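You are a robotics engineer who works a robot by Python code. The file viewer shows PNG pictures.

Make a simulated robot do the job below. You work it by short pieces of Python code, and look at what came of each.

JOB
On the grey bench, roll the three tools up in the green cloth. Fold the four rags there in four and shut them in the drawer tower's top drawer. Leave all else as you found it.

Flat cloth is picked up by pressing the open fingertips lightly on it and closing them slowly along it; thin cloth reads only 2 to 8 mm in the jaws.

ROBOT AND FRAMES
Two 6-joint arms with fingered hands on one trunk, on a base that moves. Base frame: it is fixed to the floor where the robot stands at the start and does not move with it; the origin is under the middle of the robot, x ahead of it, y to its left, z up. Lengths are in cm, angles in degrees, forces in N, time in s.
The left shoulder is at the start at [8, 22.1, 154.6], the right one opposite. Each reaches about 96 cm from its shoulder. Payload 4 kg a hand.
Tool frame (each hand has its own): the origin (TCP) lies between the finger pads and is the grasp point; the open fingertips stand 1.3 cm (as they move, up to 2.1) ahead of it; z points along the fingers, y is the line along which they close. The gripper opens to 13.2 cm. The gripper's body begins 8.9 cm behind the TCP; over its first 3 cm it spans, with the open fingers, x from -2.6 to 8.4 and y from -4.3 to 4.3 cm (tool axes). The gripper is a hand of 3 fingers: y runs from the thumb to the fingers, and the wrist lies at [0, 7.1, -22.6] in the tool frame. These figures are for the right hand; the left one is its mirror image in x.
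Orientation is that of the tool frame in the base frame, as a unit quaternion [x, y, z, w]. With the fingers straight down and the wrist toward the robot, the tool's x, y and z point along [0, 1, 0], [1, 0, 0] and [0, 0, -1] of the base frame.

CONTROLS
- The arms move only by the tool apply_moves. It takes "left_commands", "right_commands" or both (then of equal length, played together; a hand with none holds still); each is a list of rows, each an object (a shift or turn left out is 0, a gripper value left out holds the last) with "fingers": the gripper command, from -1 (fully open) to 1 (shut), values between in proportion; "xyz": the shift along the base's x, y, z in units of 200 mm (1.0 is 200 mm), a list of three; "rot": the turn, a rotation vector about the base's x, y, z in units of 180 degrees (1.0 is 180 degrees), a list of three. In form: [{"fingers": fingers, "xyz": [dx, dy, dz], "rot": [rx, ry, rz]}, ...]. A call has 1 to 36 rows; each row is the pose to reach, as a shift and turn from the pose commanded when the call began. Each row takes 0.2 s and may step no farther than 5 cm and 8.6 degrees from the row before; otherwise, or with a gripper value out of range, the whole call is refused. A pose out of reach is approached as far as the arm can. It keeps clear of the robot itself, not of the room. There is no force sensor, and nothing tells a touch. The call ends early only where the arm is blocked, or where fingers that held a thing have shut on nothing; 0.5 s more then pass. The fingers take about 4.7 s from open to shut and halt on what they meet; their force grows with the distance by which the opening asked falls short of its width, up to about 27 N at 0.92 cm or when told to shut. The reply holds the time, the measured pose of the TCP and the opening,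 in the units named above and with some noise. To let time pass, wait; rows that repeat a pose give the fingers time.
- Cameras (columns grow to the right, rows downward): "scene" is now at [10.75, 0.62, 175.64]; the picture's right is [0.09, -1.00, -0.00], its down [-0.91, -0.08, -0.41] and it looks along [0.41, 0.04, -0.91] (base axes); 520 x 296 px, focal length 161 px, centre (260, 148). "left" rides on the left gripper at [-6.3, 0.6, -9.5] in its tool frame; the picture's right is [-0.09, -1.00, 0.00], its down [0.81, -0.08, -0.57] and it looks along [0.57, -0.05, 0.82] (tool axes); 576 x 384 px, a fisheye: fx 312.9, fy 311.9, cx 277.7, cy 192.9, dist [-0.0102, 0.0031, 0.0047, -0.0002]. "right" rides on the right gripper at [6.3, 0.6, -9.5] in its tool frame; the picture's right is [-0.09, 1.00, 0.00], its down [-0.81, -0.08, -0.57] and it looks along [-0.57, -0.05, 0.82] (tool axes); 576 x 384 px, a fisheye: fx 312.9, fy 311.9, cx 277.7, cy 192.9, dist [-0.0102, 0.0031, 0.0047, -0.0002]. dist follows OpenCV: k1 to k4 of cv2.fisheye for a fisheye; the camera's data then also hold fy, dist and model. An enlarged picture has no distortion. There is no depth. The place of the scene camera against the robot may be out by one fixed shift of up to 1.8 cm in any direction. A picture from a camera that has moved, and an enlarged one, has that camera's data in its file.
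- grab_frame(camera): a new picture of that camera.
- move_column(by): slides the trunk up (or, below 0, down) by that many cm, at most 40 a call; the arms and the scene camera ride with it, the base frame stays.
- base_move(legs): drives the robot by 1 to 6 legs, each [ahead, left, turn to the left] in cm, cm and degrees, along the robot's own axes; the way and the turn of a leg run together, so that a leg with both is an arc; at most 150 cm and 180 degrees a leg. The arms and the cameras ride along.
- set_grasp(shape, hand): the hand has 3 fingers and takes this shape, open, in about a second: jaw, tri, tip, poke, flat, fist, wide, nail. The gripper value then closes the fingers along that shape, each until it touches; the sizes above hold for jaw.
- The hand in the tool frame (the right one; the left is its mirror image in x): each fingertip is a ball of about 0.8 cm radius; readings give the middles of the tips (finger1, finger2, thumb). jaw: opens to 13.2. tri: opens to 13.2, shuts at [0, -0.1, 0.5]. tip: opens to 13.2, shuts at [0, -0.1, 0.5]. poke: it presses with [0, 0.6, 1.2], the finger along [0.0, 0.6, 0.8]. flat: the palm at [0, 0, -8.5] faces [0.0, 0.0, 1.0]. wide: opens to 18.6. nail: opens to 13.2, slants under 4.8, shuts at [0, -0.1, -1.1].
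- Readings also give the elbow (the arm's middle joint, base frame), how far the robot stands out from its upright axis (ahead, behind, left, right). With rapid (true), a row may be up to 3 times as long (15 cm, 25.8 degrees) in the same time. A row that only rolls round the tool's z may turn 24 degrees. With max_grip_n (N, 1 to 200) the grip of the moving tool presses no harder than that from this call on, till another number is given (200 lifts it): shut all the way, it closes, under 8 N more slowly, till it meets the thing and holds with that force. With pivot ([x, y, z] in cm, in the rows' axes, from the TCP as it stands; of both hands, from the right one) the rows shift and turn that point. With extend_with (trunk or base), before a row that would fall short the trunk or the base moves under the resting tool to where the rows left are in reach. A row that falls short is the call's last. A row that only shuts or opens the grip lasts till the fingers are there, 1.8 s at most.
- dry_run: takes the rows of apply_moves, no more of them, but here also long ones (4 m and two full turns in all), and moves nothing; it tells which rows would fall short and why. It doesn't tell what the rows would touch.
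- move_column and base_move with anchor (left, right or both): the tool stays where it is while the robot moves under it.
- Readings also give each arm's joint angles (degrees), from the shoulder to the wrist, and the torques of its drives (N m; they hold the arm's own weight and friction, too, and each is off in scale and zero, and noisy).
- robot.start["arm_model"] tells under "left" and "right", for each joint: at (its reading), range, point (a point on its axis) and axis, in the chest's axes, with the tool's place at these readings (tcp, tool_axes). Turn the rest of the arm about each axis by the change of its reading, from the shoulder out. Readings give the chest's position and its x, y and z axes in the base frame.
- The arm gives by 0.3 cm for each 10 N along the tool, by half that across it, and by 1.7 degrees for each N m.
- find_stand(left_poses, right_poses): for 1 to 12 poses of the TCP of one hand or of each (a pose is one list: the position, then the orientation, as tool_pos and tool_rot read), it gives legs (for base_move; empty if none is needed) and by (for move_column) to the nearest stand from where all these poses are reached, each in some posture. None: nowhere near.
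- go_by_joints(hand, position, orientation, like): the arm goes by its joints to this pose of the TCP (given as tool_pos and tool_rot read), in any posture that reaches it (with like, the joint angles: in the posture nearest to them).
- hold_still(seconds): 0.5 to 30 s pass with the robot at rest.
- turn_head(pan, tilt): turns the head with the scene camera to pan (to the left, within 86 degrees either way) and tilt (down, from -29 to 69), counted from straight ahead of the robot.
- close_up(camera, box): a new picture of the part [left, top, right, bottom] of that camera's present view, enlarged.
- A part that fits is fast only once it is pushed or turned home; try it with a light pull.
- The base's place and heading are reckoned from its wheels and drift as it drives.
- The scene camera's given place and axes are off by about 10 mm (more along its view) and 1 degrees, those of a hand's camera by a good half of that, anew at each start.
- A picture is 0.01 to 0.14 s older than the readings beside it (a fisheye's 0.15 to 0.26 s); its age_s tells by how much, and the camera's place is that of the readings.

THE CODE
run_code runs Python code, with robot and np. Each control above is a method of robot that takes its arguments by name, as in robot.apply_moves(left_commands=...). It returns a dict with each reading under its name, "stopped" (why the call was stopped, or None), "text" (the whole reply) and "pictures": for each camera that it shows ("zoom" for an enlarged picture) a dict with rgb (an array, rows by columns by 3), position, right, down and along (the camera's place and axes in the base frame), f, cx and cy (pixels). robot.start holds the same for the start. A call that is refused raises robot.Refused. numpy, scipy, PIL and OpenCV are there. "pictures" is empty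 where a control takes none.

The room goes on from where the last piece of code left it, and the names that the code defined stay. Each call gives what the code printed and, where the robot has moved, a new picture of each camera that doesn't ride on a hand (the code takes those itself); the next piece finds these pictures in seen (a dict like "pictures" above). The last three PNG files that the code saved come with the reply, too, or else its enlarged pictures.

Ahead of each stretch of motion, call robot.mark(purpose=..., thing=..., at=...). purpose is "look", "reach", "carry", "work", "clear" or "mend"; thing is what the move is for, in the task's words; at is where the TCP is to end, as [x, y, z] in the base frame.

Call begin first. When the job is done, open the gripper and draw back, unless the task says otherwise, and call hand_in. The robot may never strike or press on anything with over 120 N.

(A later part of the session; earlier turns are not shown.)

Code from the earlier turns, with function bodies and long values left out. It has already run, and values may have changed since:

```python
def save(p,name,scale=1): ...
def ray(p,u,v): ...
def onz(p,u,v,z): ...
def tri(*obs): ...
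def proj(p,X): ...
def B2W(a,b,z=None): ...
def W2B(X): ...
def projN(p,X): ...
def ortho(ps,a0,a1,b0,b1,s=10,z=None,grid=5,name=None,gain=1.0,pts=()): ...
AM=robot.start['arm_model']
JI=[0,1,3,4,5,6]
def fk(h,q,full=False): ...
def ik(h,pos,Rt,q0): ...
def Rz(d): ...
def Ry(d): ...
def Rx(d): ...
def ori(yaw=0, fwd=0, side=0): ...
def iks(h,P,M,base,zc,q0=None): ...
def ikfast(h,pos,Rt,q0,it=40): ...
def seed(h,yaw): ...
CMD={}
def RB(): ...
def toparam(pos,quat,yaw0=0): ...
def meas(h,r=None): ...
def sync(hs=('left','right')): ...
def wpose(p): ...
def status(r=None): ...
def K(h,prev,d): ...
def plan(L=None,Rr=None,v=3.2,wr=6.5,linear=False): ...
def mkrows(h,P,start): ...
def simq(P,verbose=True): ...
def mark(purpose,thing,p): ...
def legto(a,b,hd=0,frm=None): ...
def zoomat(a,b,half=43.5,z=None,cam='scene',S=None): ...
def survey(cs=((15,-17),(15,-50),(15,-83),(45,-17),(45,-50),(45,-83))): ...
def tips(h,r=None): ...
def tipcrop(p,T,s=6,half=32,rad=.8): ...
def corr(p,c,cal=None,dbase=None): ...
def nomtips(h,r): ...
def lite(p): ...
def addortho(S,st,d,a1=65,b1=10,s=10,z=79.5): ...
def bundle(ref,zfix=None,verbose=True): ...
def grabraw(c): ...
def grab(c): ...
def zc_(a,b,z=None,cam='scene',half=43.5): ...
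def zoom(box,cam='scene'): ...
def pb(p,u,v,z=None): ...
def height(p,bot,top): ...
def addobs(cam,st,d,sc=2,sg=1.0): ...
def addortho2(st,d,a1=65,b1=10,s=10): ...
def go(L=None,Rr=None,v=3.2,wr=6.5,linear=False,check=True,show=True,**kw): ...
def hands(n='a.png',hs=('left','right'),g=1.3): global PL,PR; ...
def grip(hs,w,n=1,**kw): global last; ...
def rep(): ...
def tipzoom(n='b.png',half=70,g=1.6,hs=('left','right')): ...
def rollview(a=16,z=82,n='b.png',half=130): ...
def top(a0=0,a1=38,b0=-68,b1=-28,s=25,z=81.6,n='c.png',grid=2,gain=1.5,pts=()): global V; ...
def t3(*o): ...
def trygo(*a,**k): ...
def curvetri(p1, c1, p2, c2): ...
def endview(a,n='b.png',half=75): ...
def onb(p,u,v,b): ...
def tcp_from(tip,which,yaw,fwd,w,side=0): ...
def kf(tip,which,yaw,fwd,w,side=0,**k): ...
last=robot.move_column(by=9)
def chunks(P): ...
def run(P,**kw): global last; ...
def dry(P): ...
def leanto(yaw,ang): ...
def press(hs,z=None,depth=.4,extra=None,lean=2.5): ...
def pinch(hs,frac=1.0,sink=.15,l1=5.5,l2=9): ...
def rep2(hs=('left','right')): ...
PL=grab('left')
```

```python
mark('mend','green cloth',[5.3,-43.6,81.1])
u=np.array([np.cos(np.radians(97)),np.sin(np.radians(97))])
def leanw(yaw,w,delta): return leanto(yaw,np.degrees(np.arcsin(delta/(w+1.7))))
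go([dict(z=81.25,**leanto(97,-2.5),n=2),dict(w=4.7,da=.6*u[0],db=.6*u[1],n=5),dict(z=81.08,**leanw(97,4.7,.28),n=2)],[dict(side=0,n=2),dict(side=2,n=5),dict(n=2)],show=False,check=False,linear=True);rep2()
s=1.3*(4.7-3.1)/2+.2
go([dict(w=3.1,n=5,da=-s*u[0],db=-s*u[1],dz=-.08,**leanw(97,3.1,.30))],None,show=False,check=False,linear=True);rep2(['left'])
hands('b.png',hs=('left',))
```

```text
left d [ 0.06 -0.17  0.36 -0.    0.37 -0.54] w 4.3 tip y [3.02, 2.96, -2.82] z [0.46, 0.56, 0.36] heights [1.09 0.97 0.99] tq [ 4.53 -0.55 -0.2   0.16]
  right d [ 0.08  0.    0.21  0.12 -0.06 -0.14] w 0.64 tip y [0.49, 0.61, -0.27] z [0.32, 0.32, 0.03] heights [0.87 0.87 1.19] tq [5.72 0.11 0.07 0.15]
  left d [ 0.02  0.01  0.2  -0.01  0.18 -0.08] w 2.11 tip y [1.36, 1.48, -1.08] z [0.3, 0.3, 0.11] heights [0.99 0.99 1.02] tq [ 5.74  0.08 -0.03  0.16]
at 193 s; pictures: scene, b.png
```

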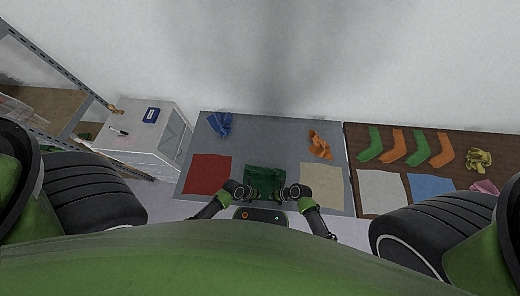

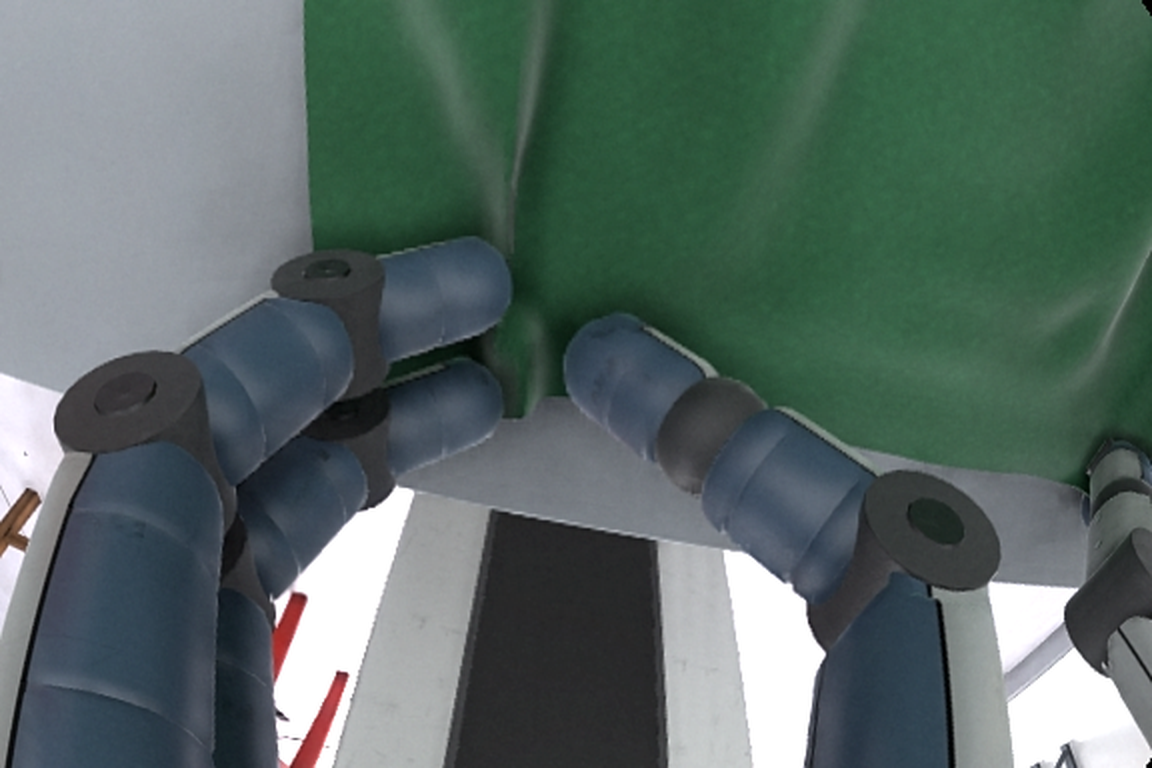

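```python
go([dict(w=1.0,n=5,dz=-.05,**leanto(97,4.2)),dict(w=0,n=3),dict(n=1)],None,show=False,check=False,linear=True);rep2()
hands('b.png')
top(-2,34,-66,-30,s=24,z=80.3,n='a.png')
```

```text
left d [-0.   -0.02  0.23 -0.   -0.13  0.04] w 0.67 tip y [0.77, 0.59, -0.34] z [0.32, 0.17, 0.0] heights [0.92 1.06 1.15] tq [5.61 0.1  0.   0.15]
  right d [ 0.1   0.03  0.21  0.12 -0.06 -0.14] w 0.63 tip y [0.49, 0.61, -0.27] z [0.32, 0.32, 0.03] heights [0.87 0.87 1.19] tq [5.22 0.12 0.03 0.08]
at 196 s; pictures: scene, b.png, a.png
```

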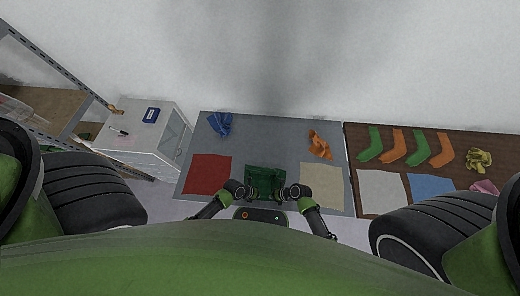

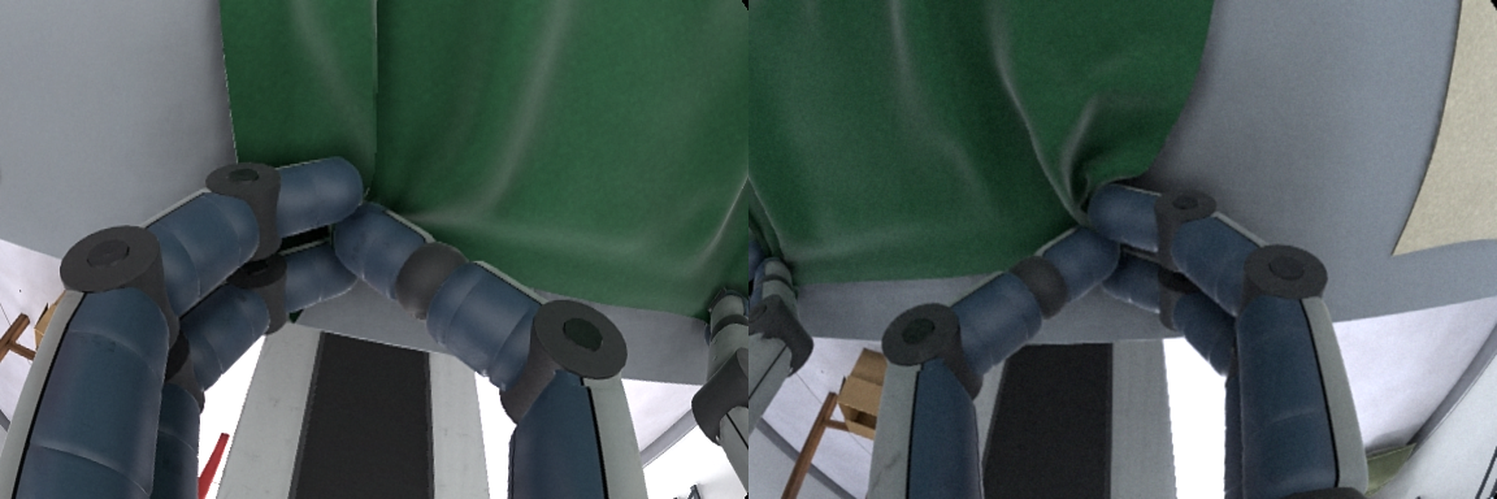

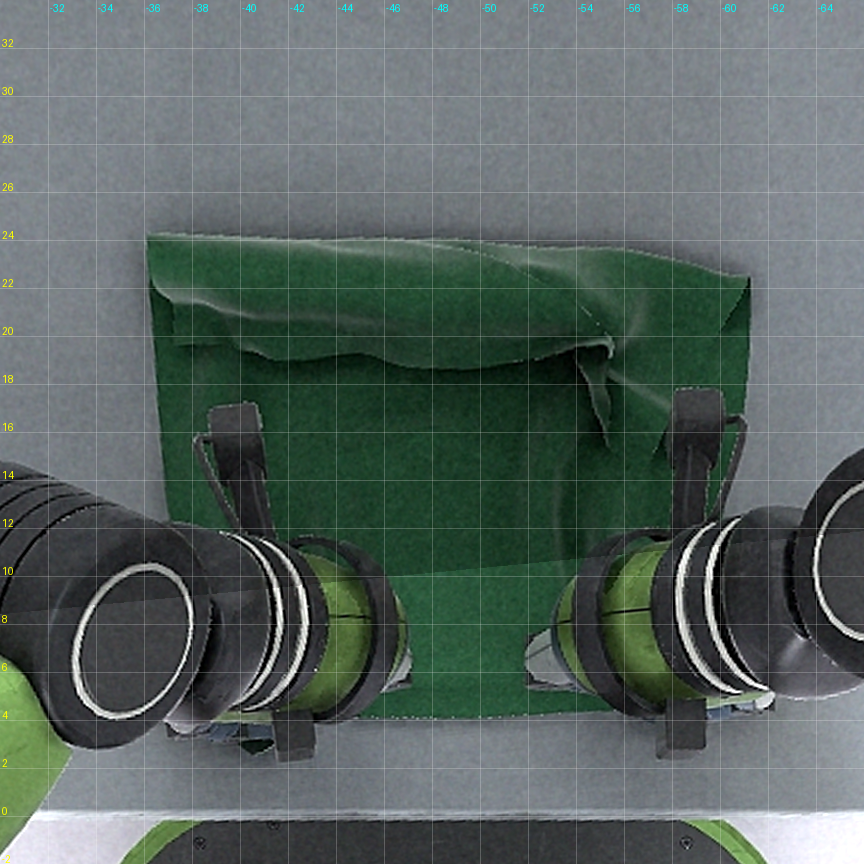

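```python
print(CMD)
path=[(6.1,84.2,0),(9.8,90.0,-2),(15.5,93.6,-9),(21,94.0,-18),(26.2,91.8,-27),(29.7,87,-33),(30.1,84.2,-35)]
Lk=[dict(a=a-.2*(i<2),b=-41.9,z=z,fwd=f,side=1 if i==0 else 0,yaw=95 if i==0 else 90) for i,(a,z,f) in enumerate(path)]
Rk=[dict(a=a+.2*(i<2),b=-56.3,z=z,fwd=f,side=1 if i==0 else 0,yaw=-90) for i,(a,z,f) in enumerate(path)]
P=plan(Lk,Rk,v=2.0,wr=5)
print(dry(P)['text']);simq(P)
P2=plan(Lk+[dict(z=82.2)],Rk+[dict(z=82.2)],v=2.0,wr=5);print(dry(P2)['text'])
```

```text
{'left': array([  5.18, -41.84,  80.95,  97.  ,  -0.51,   4.17]), 'right': array([  5.6, -56.6,  81. , -90. ,   0. ,   2. ])}
every row is in reach
left fingertips at the last pose, as now bent (base frame): [[88.4, -81.1, 83.3], [86.6, -81.8, 84.8], [88.0, -82.3, 84.3]]
right fingertips at the last pose, as now bent (base frame): [[93.2, -96.0, 83.3], [91.3, -96.7, 84.7], [92.2, -95.4, 84.3]]
left rows 21 ik err 0.34 min [ -35.  -30.   12.   35. -102.   94.] max [ -9.  41. 115.  45. -54. 117.] end [ -9.  41.  12.  45. -83.  94.]
right rows 21 ik err 0.22 min [ -22.  -30.   12.   39. -104.   93.] max [ -8.  41. 116.  45. -64. 115.] end [ -8.  41.  12.  44. -84.  93.]
left hand would fall short: row 22 (row 22: the arm is stretched; short by 2.1 cm and 0.0 degrees; the last pose is in reach with the trunk moved by -10.0 cm; with extend_with the robot looks for a place from which the rows are in reach)
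right hand would fall short: row 22 (row 22: the arm is stretched; short by 1.9 cm and 0.0 degrees; the last pose is in reach with the trunk moved by -10.0 cm; with extend_with the robot looks for a place from which the rows are in reach)
left fingertips at the last pose, as now bent (base frame): [[88.4, -81.1, 81.3], [86.6, -81.8, 82.8], [88.0, -82.3, 82.3]]
right fingertips at the last pose, as now bent (base frame): [[93.2, -96.0, 81.3], [91.3, -96.7, 82.7], [92.2, -95.4, 82.3]]
at 196 s; pictures: scene
```

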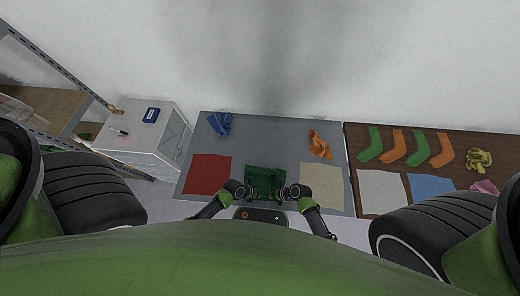

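```python
path=[(6.1,84.2,0),(9.8,90.0,-2),(15.5,93.6,-7),(21,94.0,-13),(26.2,91.8,-19),(29.6,87,-23),(30.0,84.2,-24)]
Lk=[dict(a=a-.2*(i<2),b=-41.9,z=z,fwd=f,side=1 if i==0 else 0,yaw=95 if i==0 else 90) for i,(a,z,f) in enumerate(path)]
Rk=[dict(a=a+.2*(i<2),b=-56.3,z=z,fwd=f,side=1 if i==0 else 0,yaw=-90) for i,(a,z,f) in enumerate(path)]
P2=plan(Lk+[dict(z=81.9,a=30.5)],Rk+[dict(z=81.9,a=30.5)],v=2.0,wr=5);t=dry(P2)['text'];print(t[:200]);simq(P2)
assert 'fall short' not in t
mark('work','green cloth',[30,-49,84.2])
go(Lk,Rk,v=1.8,wr=5);rep2()
hands('b.png')
top(6,42,-66,-30,s=24,z=81,n='a.png')
```

```text
every row is in reach
left fingertips at the last pose, as now bent (base frame): [[89.0, -80.9, 81.2], [86.9, -81.7, 82.3], [88.3, -82.2, 82.0]]
right fingertips at the last pose, as now bent (base f
left rows 23 ik err 0.01 min [-35. -30.  38.  35. -99.  96.] max [-10.  27. 115.  44. -54. 115.] end [-10.  27.  38.  44. -83.  96.]
right rows 23 ik err 0.01 min [ -22.  -30.   39.   39. -101.   95.] max [ -8.  26. 116.  43. -64. 113.] end [ -8.  26.  39.  43. -85.  95.]
left at [ 30.08 -41.89  84.25  90.04 -23.94  -0.04] cmd [ 30.  -41.9  84.2  90.  -24.    0. ] w 0.58 q [-10, 21, 52, 44, -89, 102]
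right at [ 30.15 -56.29  84.29 -89.95 -23.83  -0.06] cmd [ 30.  -56.3  84.2 -90.  -24.    0. ] w 0.63 q [-8, 21, 53, 43, -90, 101]
t 201.7 base [-17.04 -48.13] 0.0 chest z 152.05 stopped None
  left d [ 0.08  0.01  0.05  0.04  0.06 -0.04] w 0.58 tip y [0.77, 0.47, -0.34] z [0.32, 0.23, 0.0] heights [3.46 4.52 4.27] tq [ 6.97  0.57 -0.31  0.19]
  right d [ 0.15  0.01  0.09  0.05  0.17 -0.06] w 0.63 tip y [0.49, 0.61, -0.39] z [0.32, 0.32, -0.09] heights [3.5  4.45 4.37] tq [ 6.5   0.48 -0.36  0.22]
at 202 s; pictures: scene, b.png, a.png
```

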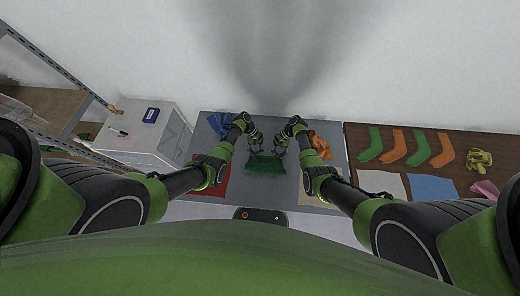

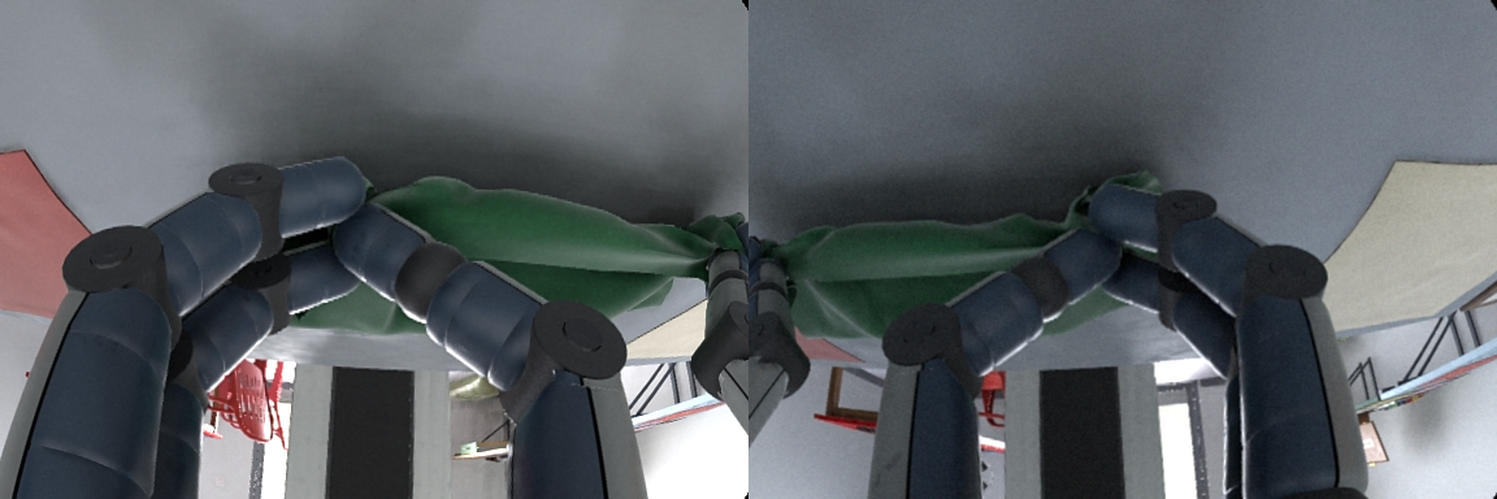

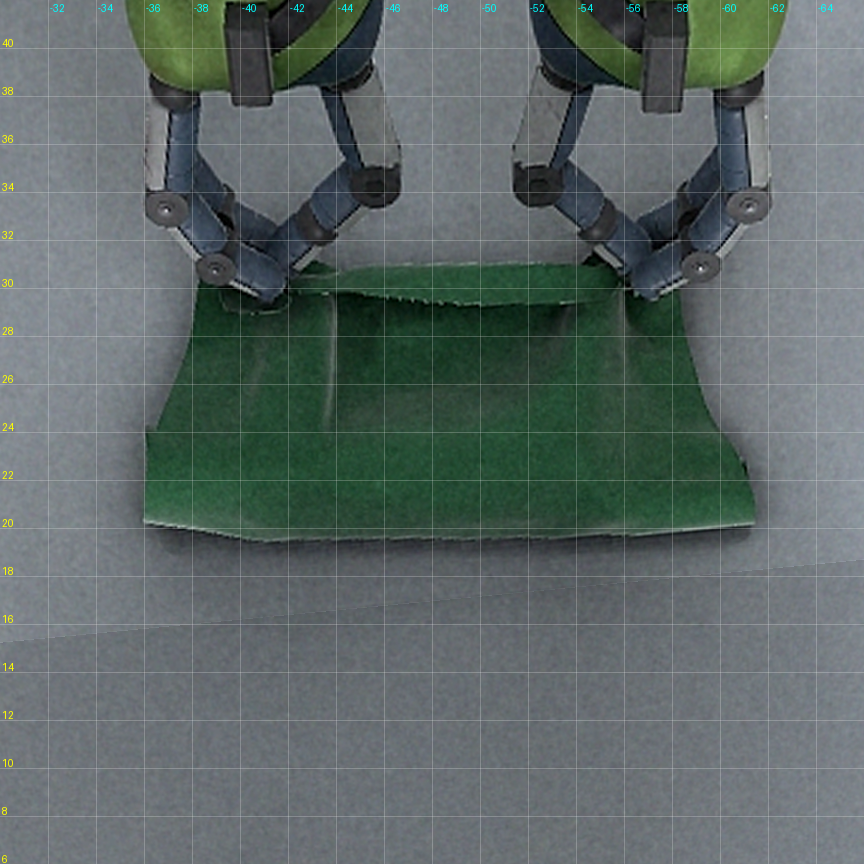

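```python
mark('work','green cloth',[30.7,-49,82.0])
go([dict(a=30.7,z=82.05,b=-41.7)],[dict(a=30.7,z=82.05,b=-56.5)],v=.9,show=False);rep2()
top(6,42,-66,-30,s=24,z=81,n='a.png')
print({h:[(j['range']) for j in AM[h]['joints']] if 'joints' in AM[h] else AM[h].keys() for h in ('left','right')})
```

```text
left d [ 0.05  0.01  0.09  0.04  0.06 -0.04] w 0.56 tip y [0.61, 0.47, -0.34] z [0.26, 0.23, 0.0] heights [1.44 2.41 2.16] tq [ 6.53  0.24 -0.26  0.12]
  right d [ 0.09  0.04  0.09  0.05  0.17 -0.06] w 0.63 tip y [0.49, 0.61, -0.39] z [0.32, 0.32, -0.09] heights [1.35 2.3  2.22] tq [ 5.71  0.15 -0.19  0.06]
{'left': dict_keys(['at', 'range', 'point', 'axis', 'slides', 'tcp', 'tool_axes']), 'right': dict_keys(['at', 'range', 'point', 'axis', 'slides', 'tcp', 'tool_axes'])}
at 203 s; pictures: scene, a.png
```

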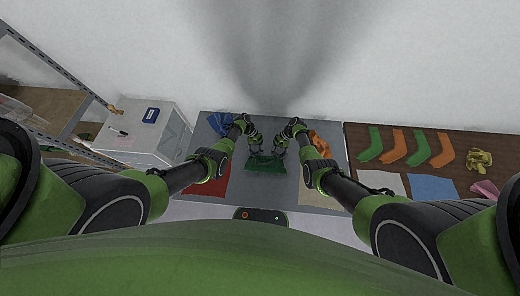

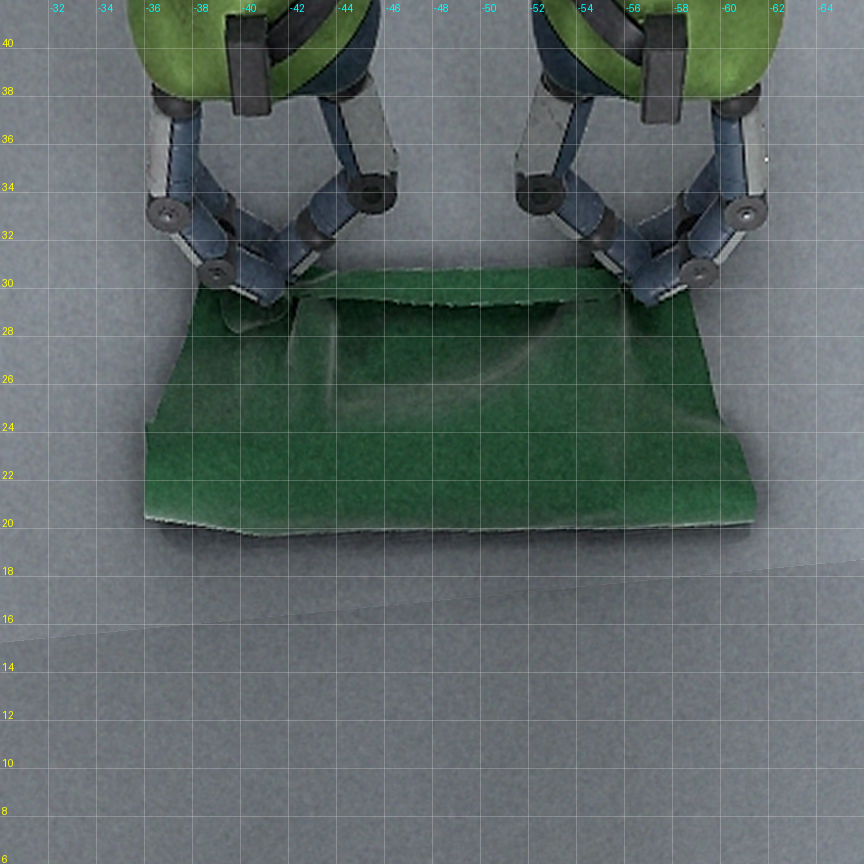

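```python
print(np.array(AM['right']['range'])[JI],np.array(AM['left']['range'])[JI])
def reach(h,p,chest=None,base=None,q0=None):
    # p=(a,b,z,yaw,fwd,side); optional chest height, base (a,b) for aligned heading
    c=np.array(last['chest position'],float);A=np.array(last['chest axes']).T
    if chest is not None: c[2]=chest
    if base is not None:
        cur=W2B(np.r_[last['base position'][:2],0]) if 'base position' in last else None
        c[:2]+=(B2W(base[0],base[1],0)-B2W(cur[0],cur[1],0))[:2]
    x,M=wpose(np.array(p,float));q,e=ikfast(h,A.T@(x-c),A.T@M,seed(h,p[3]) if q0 is None else q0,it=80)
    return round(e,2),q[JI].round()
print([k for k in last if k not in('text','pictures')])
for h,yaw in (('right',0),('right',-180),('left',0),('left',180)):
    for p in [(22,-47.5,81.5,0),(22,-47.5,91,0),(22,-47.5,91,12),(28,-47.5,88,10),(33,-47.5,81.5,0)]:
        print(h,yaw,p,reach(h,(*p[:3],yaw,p[3],0)))
```

```text
[[-107.  107.]
 [ -66.  124.]
 [   2.  147.]
 [-164.  164.]
 [-115.  115.]
 [-172.  172.]] [[-107.  107.]
 [ -66.  124.]
 [   2.  147.]
 [-164.  164.]
 [-115.  115.]
 [-172.  172.]]
['stopped', 'time_s', 'left_tool_pos', 'left_tool_rot', 'left_grip_width', 'left_shape', 'left_fingertips', 'left_joint angles', 'left_joint torques', 'left_elbow', 'right_tool_pos', 'right_tool_rot', 'right_grip_width', 'right_shape', 'right_fingertips', 'right_joint angles', 'right_joint torques', 'right_elbow', "left joints allow a turn about the tool's z of", "right joints allow a turn about the tool's z of", 'trunk travel left (down, up)', 'robot x, y, heading', 'stands out', 'chest position', 'chest axes', 'head pan, tilt']
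right 0 (22, -47.5, 81.5, 0) (0.01, array([ -31.,   13.,   62.,   20., -110.,   32.]))
right 0 (22, -47.5, 91, 0) (7.76, array([ -31.,   10.,   84.,   24., -115.,   39.]))
right 0 (22, -47.5, 91, 12) (2.3, array([ -34.,    3.,   93.,   17., -115.,   40.]))
right 0 (28, -47.5, 88, 10) (0.0, array([ -30.,   13.,   75.,   16., -114.,   33.]))
right 0 (33, -47.5, 81.5, 0) (0.16, array([-25.,  43.,  12.,  16., -92.,  20.]))
right -180 (22, -47.5, 81.5, 0) (34.94, array([-44.,   1.,  82., -32., -56., 172.]))
right -180 (22, -47.5, 91, 0) (29.8, array([-43.,  -3., 101., -28., -69., 172.]))
right -180 (22, -47.5, 91, 12) (35.75, array([-50.,  -6., 103., -42., -65., 172.]))
right -180 (28, -47.5, 88, 10) (33.43, array([-42.,   1.,  91., -38., -57., 172.]))
right -180 (33, -47.5, 81.5, 0) (30.15, array([-34.,  13.,  66., -29., -48., 172.]))
left 0 (22, -47.5, 81.5, 0) (0.01, array([ -29.,   12.,   64.,   20., -111.,   31.]))
left 0 (22, -47.5, 91, 0) (8.38, array([ -29.,    9.,   85.,   23., -115.,   38.]))
left 0 (22, -47.5, 91, 12) (2.69, array([ -33.,    2.,   94.,   17., -115.,   38.]))
left 0 (28, -47.5, 88, 10) (0.0, array([ -28.,   12.,   77.,   15., -115.,   31.]))
left 0 (33, -47.5, 81.5, 0) (0.02, array([-24.,  38.,  22.,  15., -97.,  20.]))
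left 180 (22, -47.5, 81.5, 0) (34.11, array([-43.,  -1.,  84., -32., -56., 172.]))
left 180 (22, -47.5, 91, 0) (29.08, array([-42.,  -4., 103., -27., -69., 172.]))
left 180 (22, -47.5, 91, 12) (35.18, array([-49.,  -7., 105., -41., -64., 172.]))
left 180 (28, -47.5, 88, 10) (32.65, array([-41.,  -1.,  93., -37., -56., 172.]))
left 180 (33, -47.5, 81.5, 0) (29.11, array([-32.,  11.,  68., -28., -48., 172.]))
at 203 s; pictures: none, as the robot has not moved
```

```python
print(last['stands out'],last['trunk travel left (down, up)'],last['robot x, y, heading'])
for p in [(22,-47.5,91,18),(22,-47.5,90,16),(23,-47.5,88,12),(31,-47.5,81.5,3)]: print(p,reach('right',(*p[:3],0,p[3],0)))
mark('clear','green cloth',[31.5,-49,88])
Lk=[dict(w=2.4,a=31.2,b=-41.2,n=4),dict(a=32.2,b=-40,z=87,fwd=-16,w=3),dict(a=24,b=-31,z=94,fwd=10,yaw=60,w=4),dict(a=14,b=-22,z=99,fwd=30,yaw=30,w=5)]
Rk=[dict(w=2.4,a=31.2,b=-57.0,n=4),dict(a=32.2,b=-58,z=87,fwd=-16,w=3),dict(a=28,b=-56,z=91,fwd=6,yaw=-55,w=5),dict(a=22.5,b=-49,z=89.5,fwd=16,yaw=-5,w=6.5)]
P=plan(Lk,Rk);print(dry(P)['text'][:300]);simq(P)
```

```text
[62.0, 29.0, 30.0, 30.0] [-77.3, 6.7] [44.81, -102.23, 17.6]
(22, -47.5, 91, 18) (0.0, array([ -37.,    0.,   96.,   14., -114.,   40.]))
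(22, -47.5, 90, 16) (0.0, array([ -36.,    1.,   94.,   15., -114.,   39.]))
(23, -47.5, 88, 12) (0.0, array([ -34.,    5.,   86.,   16., -114.,   37.]))
(31, -47.5, 81.5, 3) (0.0, array([ -26.,   28.,   40.,   16., -102.,   25.]))
left hand would fall short: row 19, 20, 21 (row 19: the arm would meet the robot's body; short by 1.0 cm and 2.0 degrees; no clear posture reaches the last pose from here; it does with the base 7.1 cm ahead and 7.1 to the left; it does with the tool turned by [13.0, 0.0, 7.0] degrees about the base 
left rows 21 ik err 0.64 min [ -10.  -30.   38.   16. -115.    6.] max [ 24.  27. 133.  44. -84. 101.] end [  24.  -30.  133.   16. -115.    6.]
right rows 21 ik err 0.02 min [ -33.   -1.   39.   17. -112.   41.] max [ -6.  27.  97.  43. -86. 100.] end [ -33.   -0.   94.   17. -112.   41.]
at 203 s; pictures: scene
```

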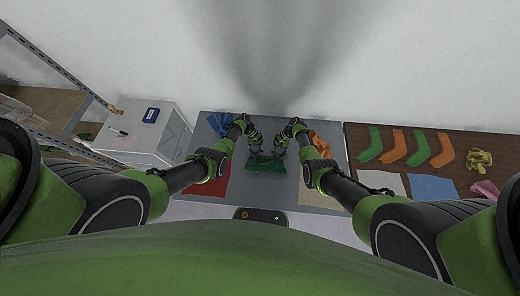

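```python
Lk=[dict(w=2.4,a=31.2,b=-41.2,n=4),dict(a=32.2,b=-40,z=87,fwd=-16,w=3),dict(a=29,b=-31,z=94,fwd=12,yaw=62,w=4),dict(a=26,b=-23,z=97,fwd=36,yaw=30,w=5)]
P=plan(Lk,Rk);t=dry(P)['text'];print(t[:200]);assert 'fall short' not in t
go(Lk,Rk)
top(6,42,-66,-30,s=24,z=81,n='a.png')
hands('b.png')
```

```text
every row is in reach
left fingertips at the last pose, as now bent (base frame): [[79.5, -65.6, 97.5], [77.8, -64.0, 96.8], [78.1, -65.5, 96.9]]
right fingertips at the last pose, as now bent (base f
left at [ 26.03 -22.99  97.05  30.07  35.9   -0.14] cmd [ 26. -23.  97.  30.  36.   0.] w 4.86 q [14, -16, 119, 19, -107, 15]
right at [ 22.61 -48.94  89.6   -4.83  15.72  -0.13] cmd [ 22.5 -49.   89.5  -5.   16.    0. ] w 6.47 q [-33, 0, 94, 17, -112, 41]
t 208.1 base [-17.04 -48.13] 0.0 chest z 152.05 stopped None
at 208 s; pictures: scene, a.png, b.png
```

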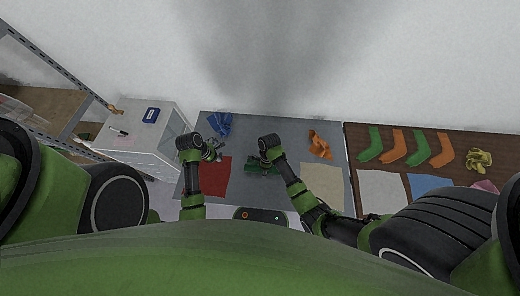

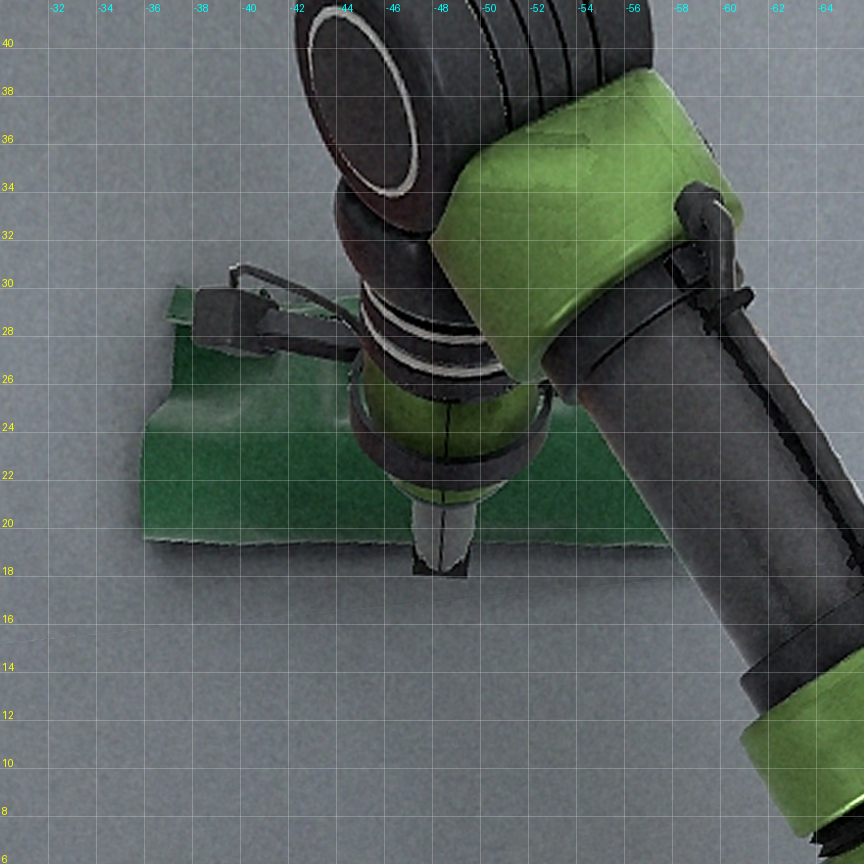

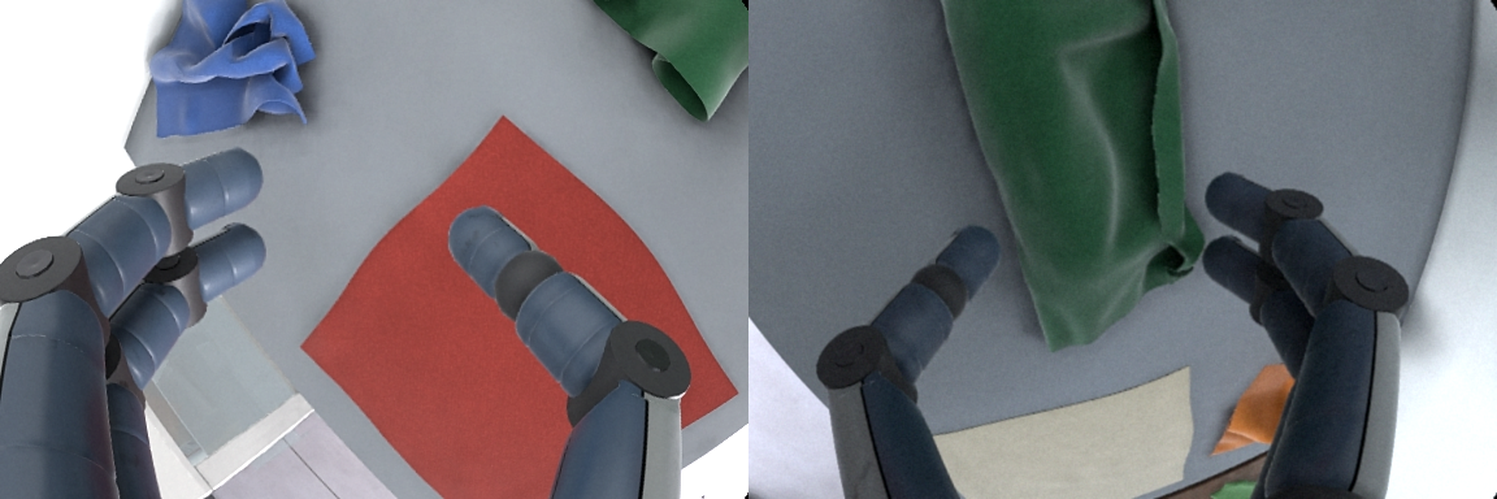

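```python
ZL=zc_(22,-39,82,'left',45); save(ZL['rgb'],'a.png',1.5)
ZR=zc_(24,-48.5,82,'right',110); save(ZR['rgb'],'b.png',1.5)
BLUE1=zc_(49,-14,82,'left',80); save(BLUE1['rgb'],'c.png',1.7)
```

```text
at 208 s; pictures: a.png, b.png, c.png
```

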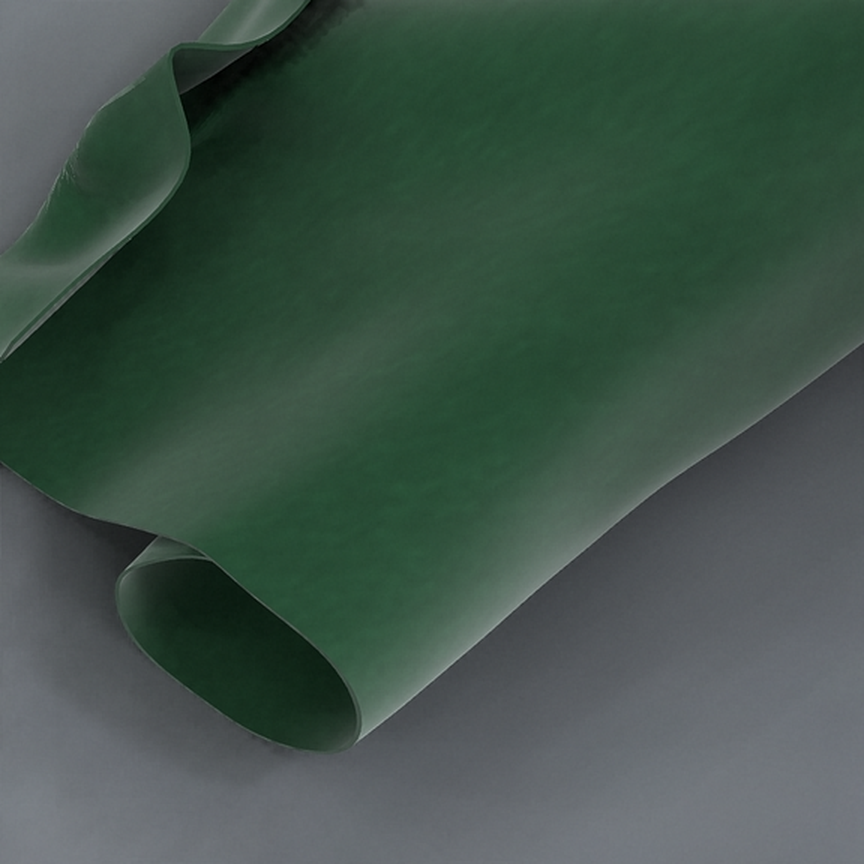

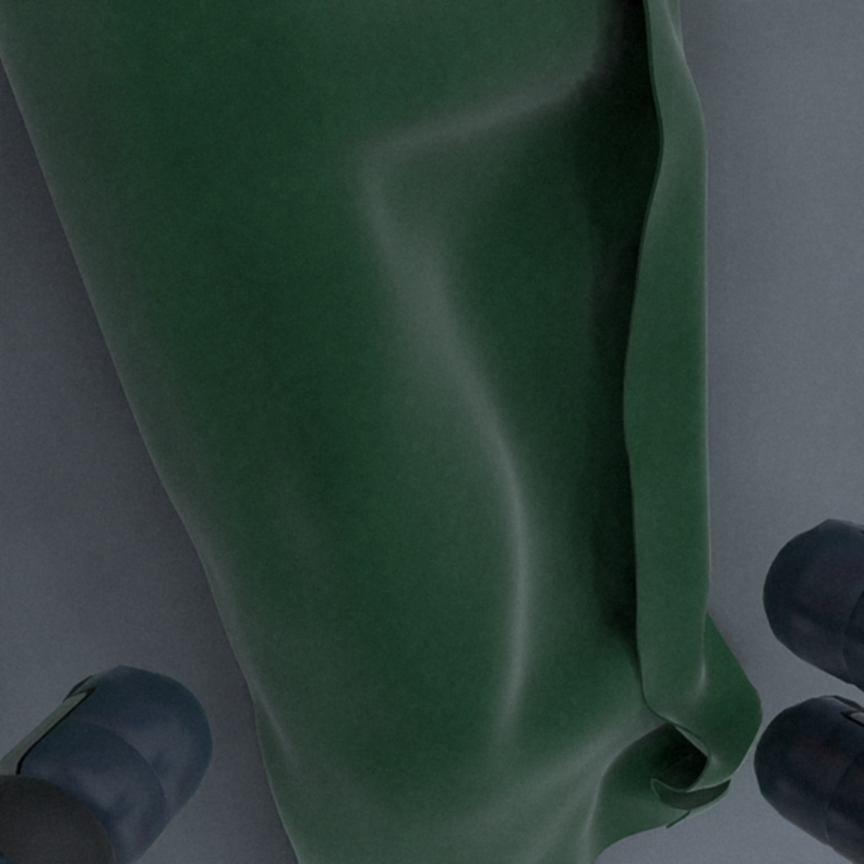

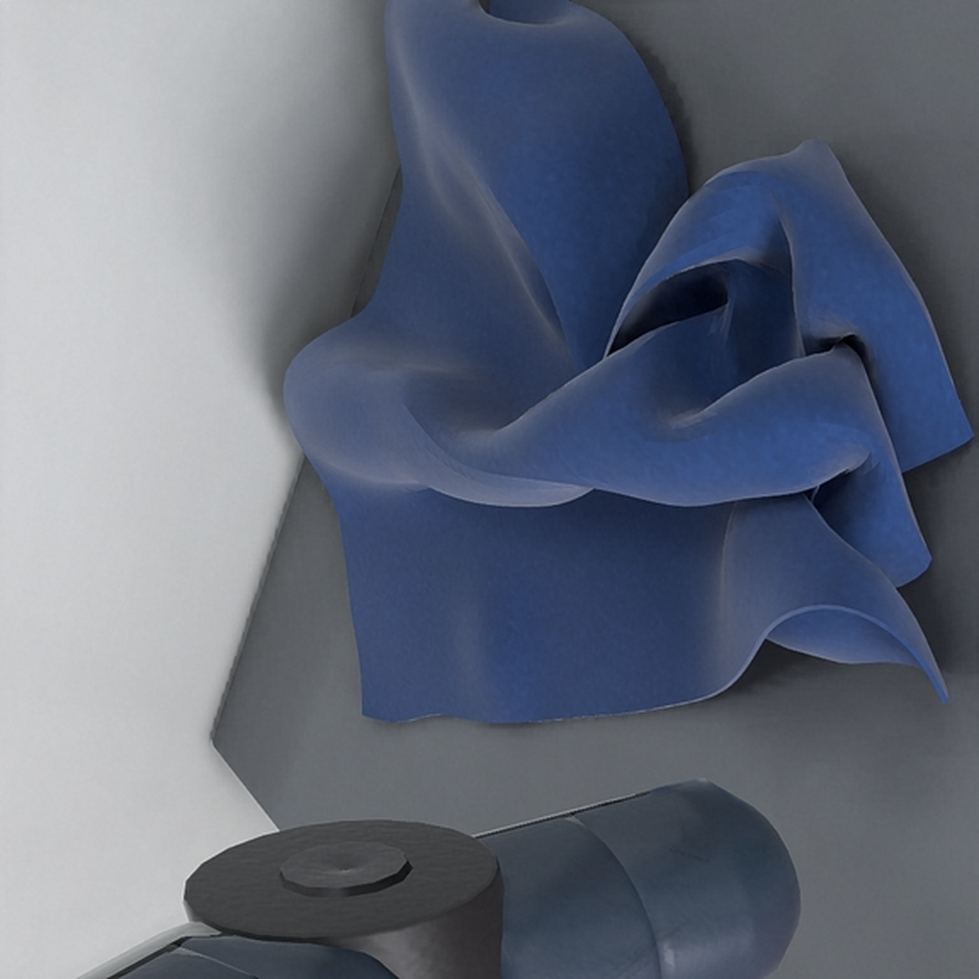

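```python
mark('reach','green cloth',[21.9,-47.6,81.7])
go(None,[dict(a=21.9,b=-47.6,z=85.3,yaw=0,fwd=7,w=5.7),dict(z=81.75,fwd=0,v=1.0)],v=1.6,wr=4);rep2(['right'])
hands('b.png',hs=('right',))
ZL=zc_(22,-42,82,'left',55); save(ZL['rgb'],'a.png',1.5)
```

```text
left at [ 26.02 -22.96  97.08  30.07  35.9   -0.14] cmd [ 26. -23.  97.  30.  36.   0.] w 4.86 q [14, -16, 119, 19, -107, 15]
right at [ 21.96 -47.49  81.84   0.06   0.18   0.14] cmd [ 21.9  -47.6   81.75   0.     0.     0.  ] w 5.67 q [-31, 12, 64, 21, -111, 32]
t 210.5 base [-17.04 -48.13] 0.0 chest z 152.05 stopped None
  right d [0.06 0.11 0.09 0.06 0.18 0.14] w 5.67 tip y [3.62, 3.58, -3.81] z [0.49, 0.53, 0.4] heights [1.36 1.32 1.43] tq [ 5.46  0.19 -0.38  0.07]
at 211 s; pictures: scene, b.png, a.png
```

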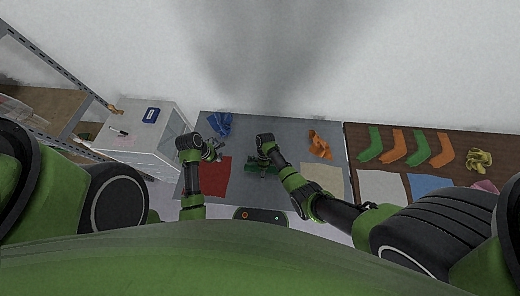

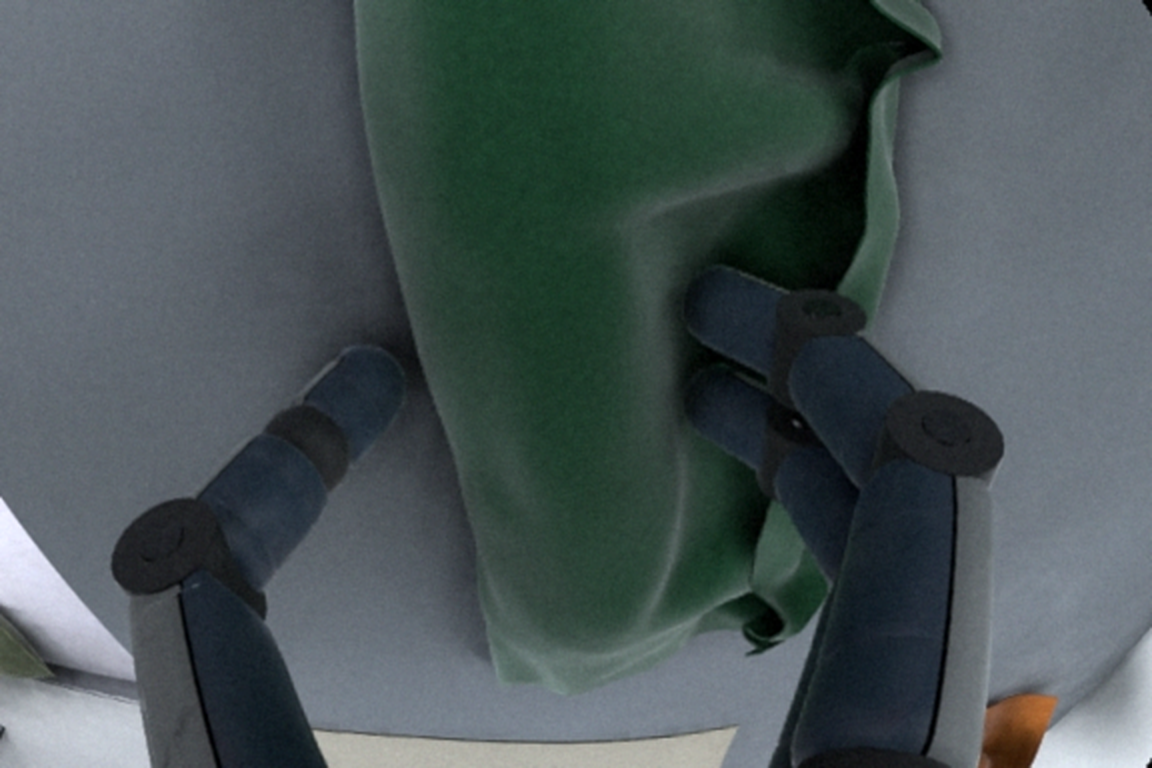

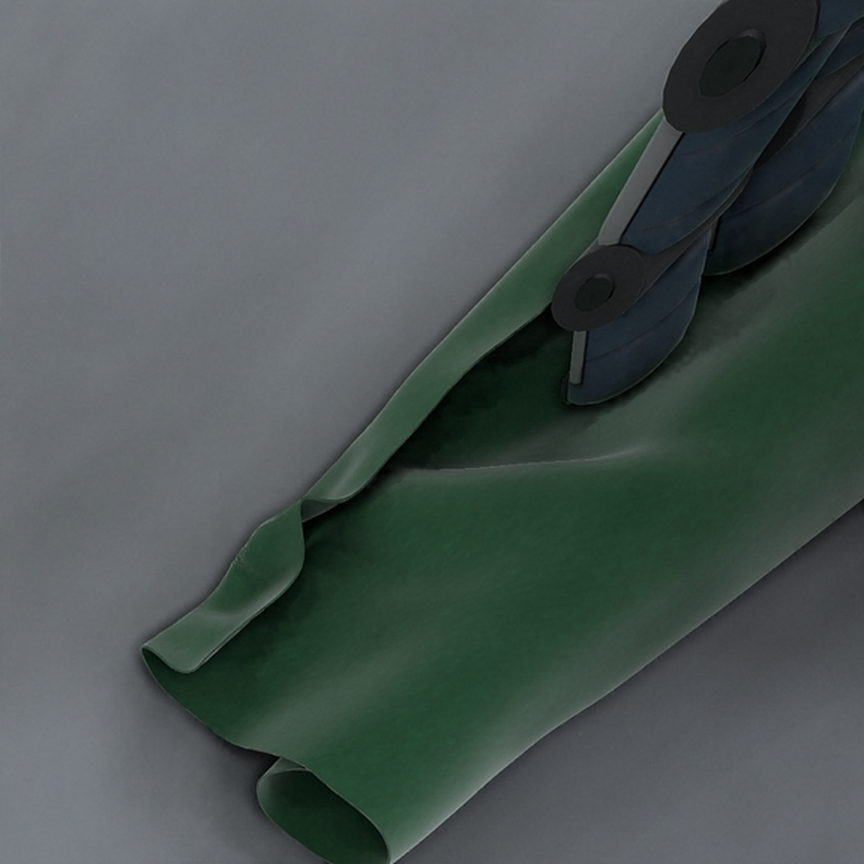

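```python
go(None,[dict(z=81.52,w=5.2,n=2),dict(w=3.6,n=6),dict(w=2.4,n=4)],show=False,check=False,linear=True,max_grip_n=14);rep2(['right'])
hands('b.png',hs=('right',))
ZL=zc_(22,-42,82,'left',55); save(ZL['rgb'],'a.png',1.5)
```

```text
right d [ 0.04  0.06  0.23 -0.03  0.12  0.23] w 3.42 tip y [2.45, 2.47, -2.44] z [0.5, 0.5, 0.33] heights [1.26 1.25 1.42] tq [ 4.67 -0.03 -0.02  0.05]
at 214 s; pictures: scene, b.png, a.png
```

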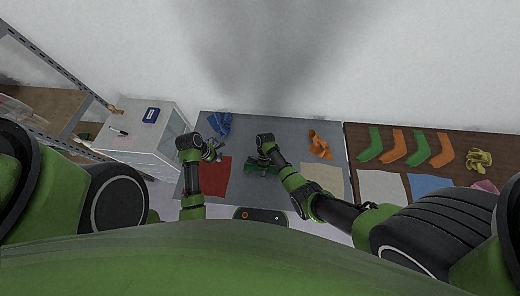

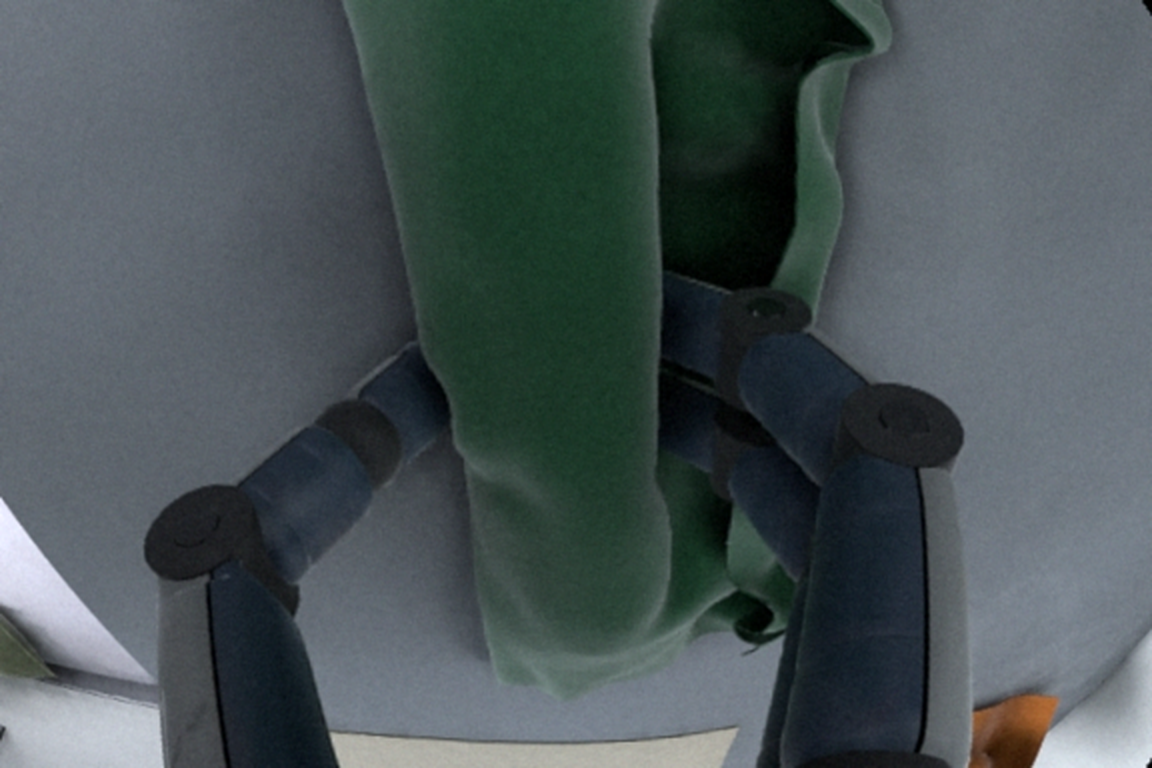

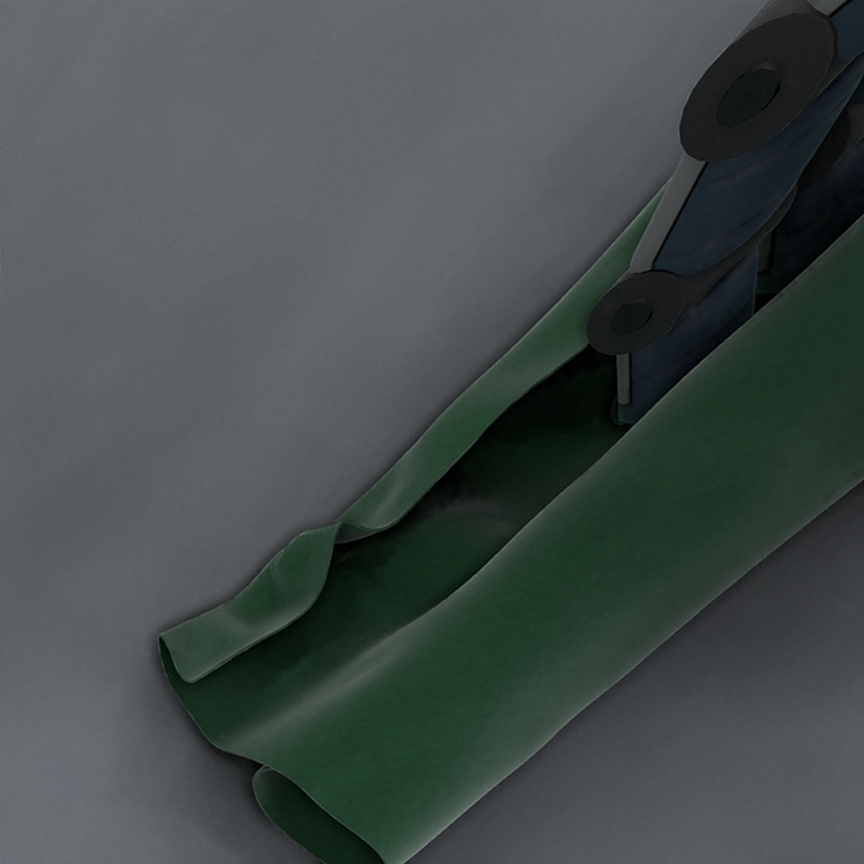

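```python
mark('work','green cloth',[22.6,-47.6,89.8])
go(None,[dict(z=83,fwd=1,v=.6),dict(a=22.6,z=89.8,fwd=15.5,v=1.2)],wr=3);rep2(['right'])
hands('b.png')
ZL=zc_(24,-42,87,'left',70); save(ZL['rgb'],'a.png',1.5)
```

```text
STOPPED stopped in row 9 (right hand): the held thing left the tool; the commanded pose is now the measured one
left at [ 26.   -22.97  97.1   30.07  35.9   -0.14] cmd [ 26.   -22.97  97.1   30.07  35.9   -0.14] w 4.86 q [14, -16, 119, 19, -107, 15]
right at [ 22.46 -47.6   88.46   0.1   12.03   0.28] cmd [ 22.46 -47.6   88.46   0.1   12.03   0.28] w 2.3 q [-34, 4, 88, 17, -114, 38]
t 216.0 base [-17.04 -48.13] 0.0 chest z 152.05 stopped stopped in row 9 (right hand): the held thing left the tool; the commanded pose is now the measured one
Traceback (most recent call last):
  File "code103", line 2, in <module>
    go(None,[dict(z=83,fwd=1,v=.6),dict(a=22.6,z=89.8,fwd=15.5,v=1.2)],wr=3);rep2(['right'])
    ~~^^^^^^^^^^^^^^^^^^^^^^^^^^^^^^^^^^^^^^^^^^^^^^^^^^^^^^^^^^^^^^^^^^^^^^
  File "code22", line 9, in go
    if not ok: raise Exception('stopped')
               ^^^^^^^^^^^^^^^^^^^^^^^^^^
Exception: stopped
at 216 s; pictures: scene
```

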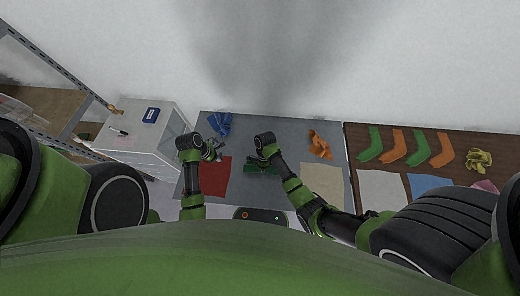

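```python
rep2(['right'])
hands('b.png')
ZL=zc_(24,-42,84,'left',70); save(ZL['rgb'],'a.png',1.5)
top(6,42,-66,-30,s=24,z=81,n='c.png')
```

```text
right d [0. 0. 0. 0. 0. 0.] w 2.3 tip y [1.86, 2.02, -2.05] z [0.51, 0.53, 0.42] heights [8.35 8.36 7.62] tq [ 7.1   0.1  -0.17  0.1 ]
at 216 s; pictures: b.png, a.png, c.png
```

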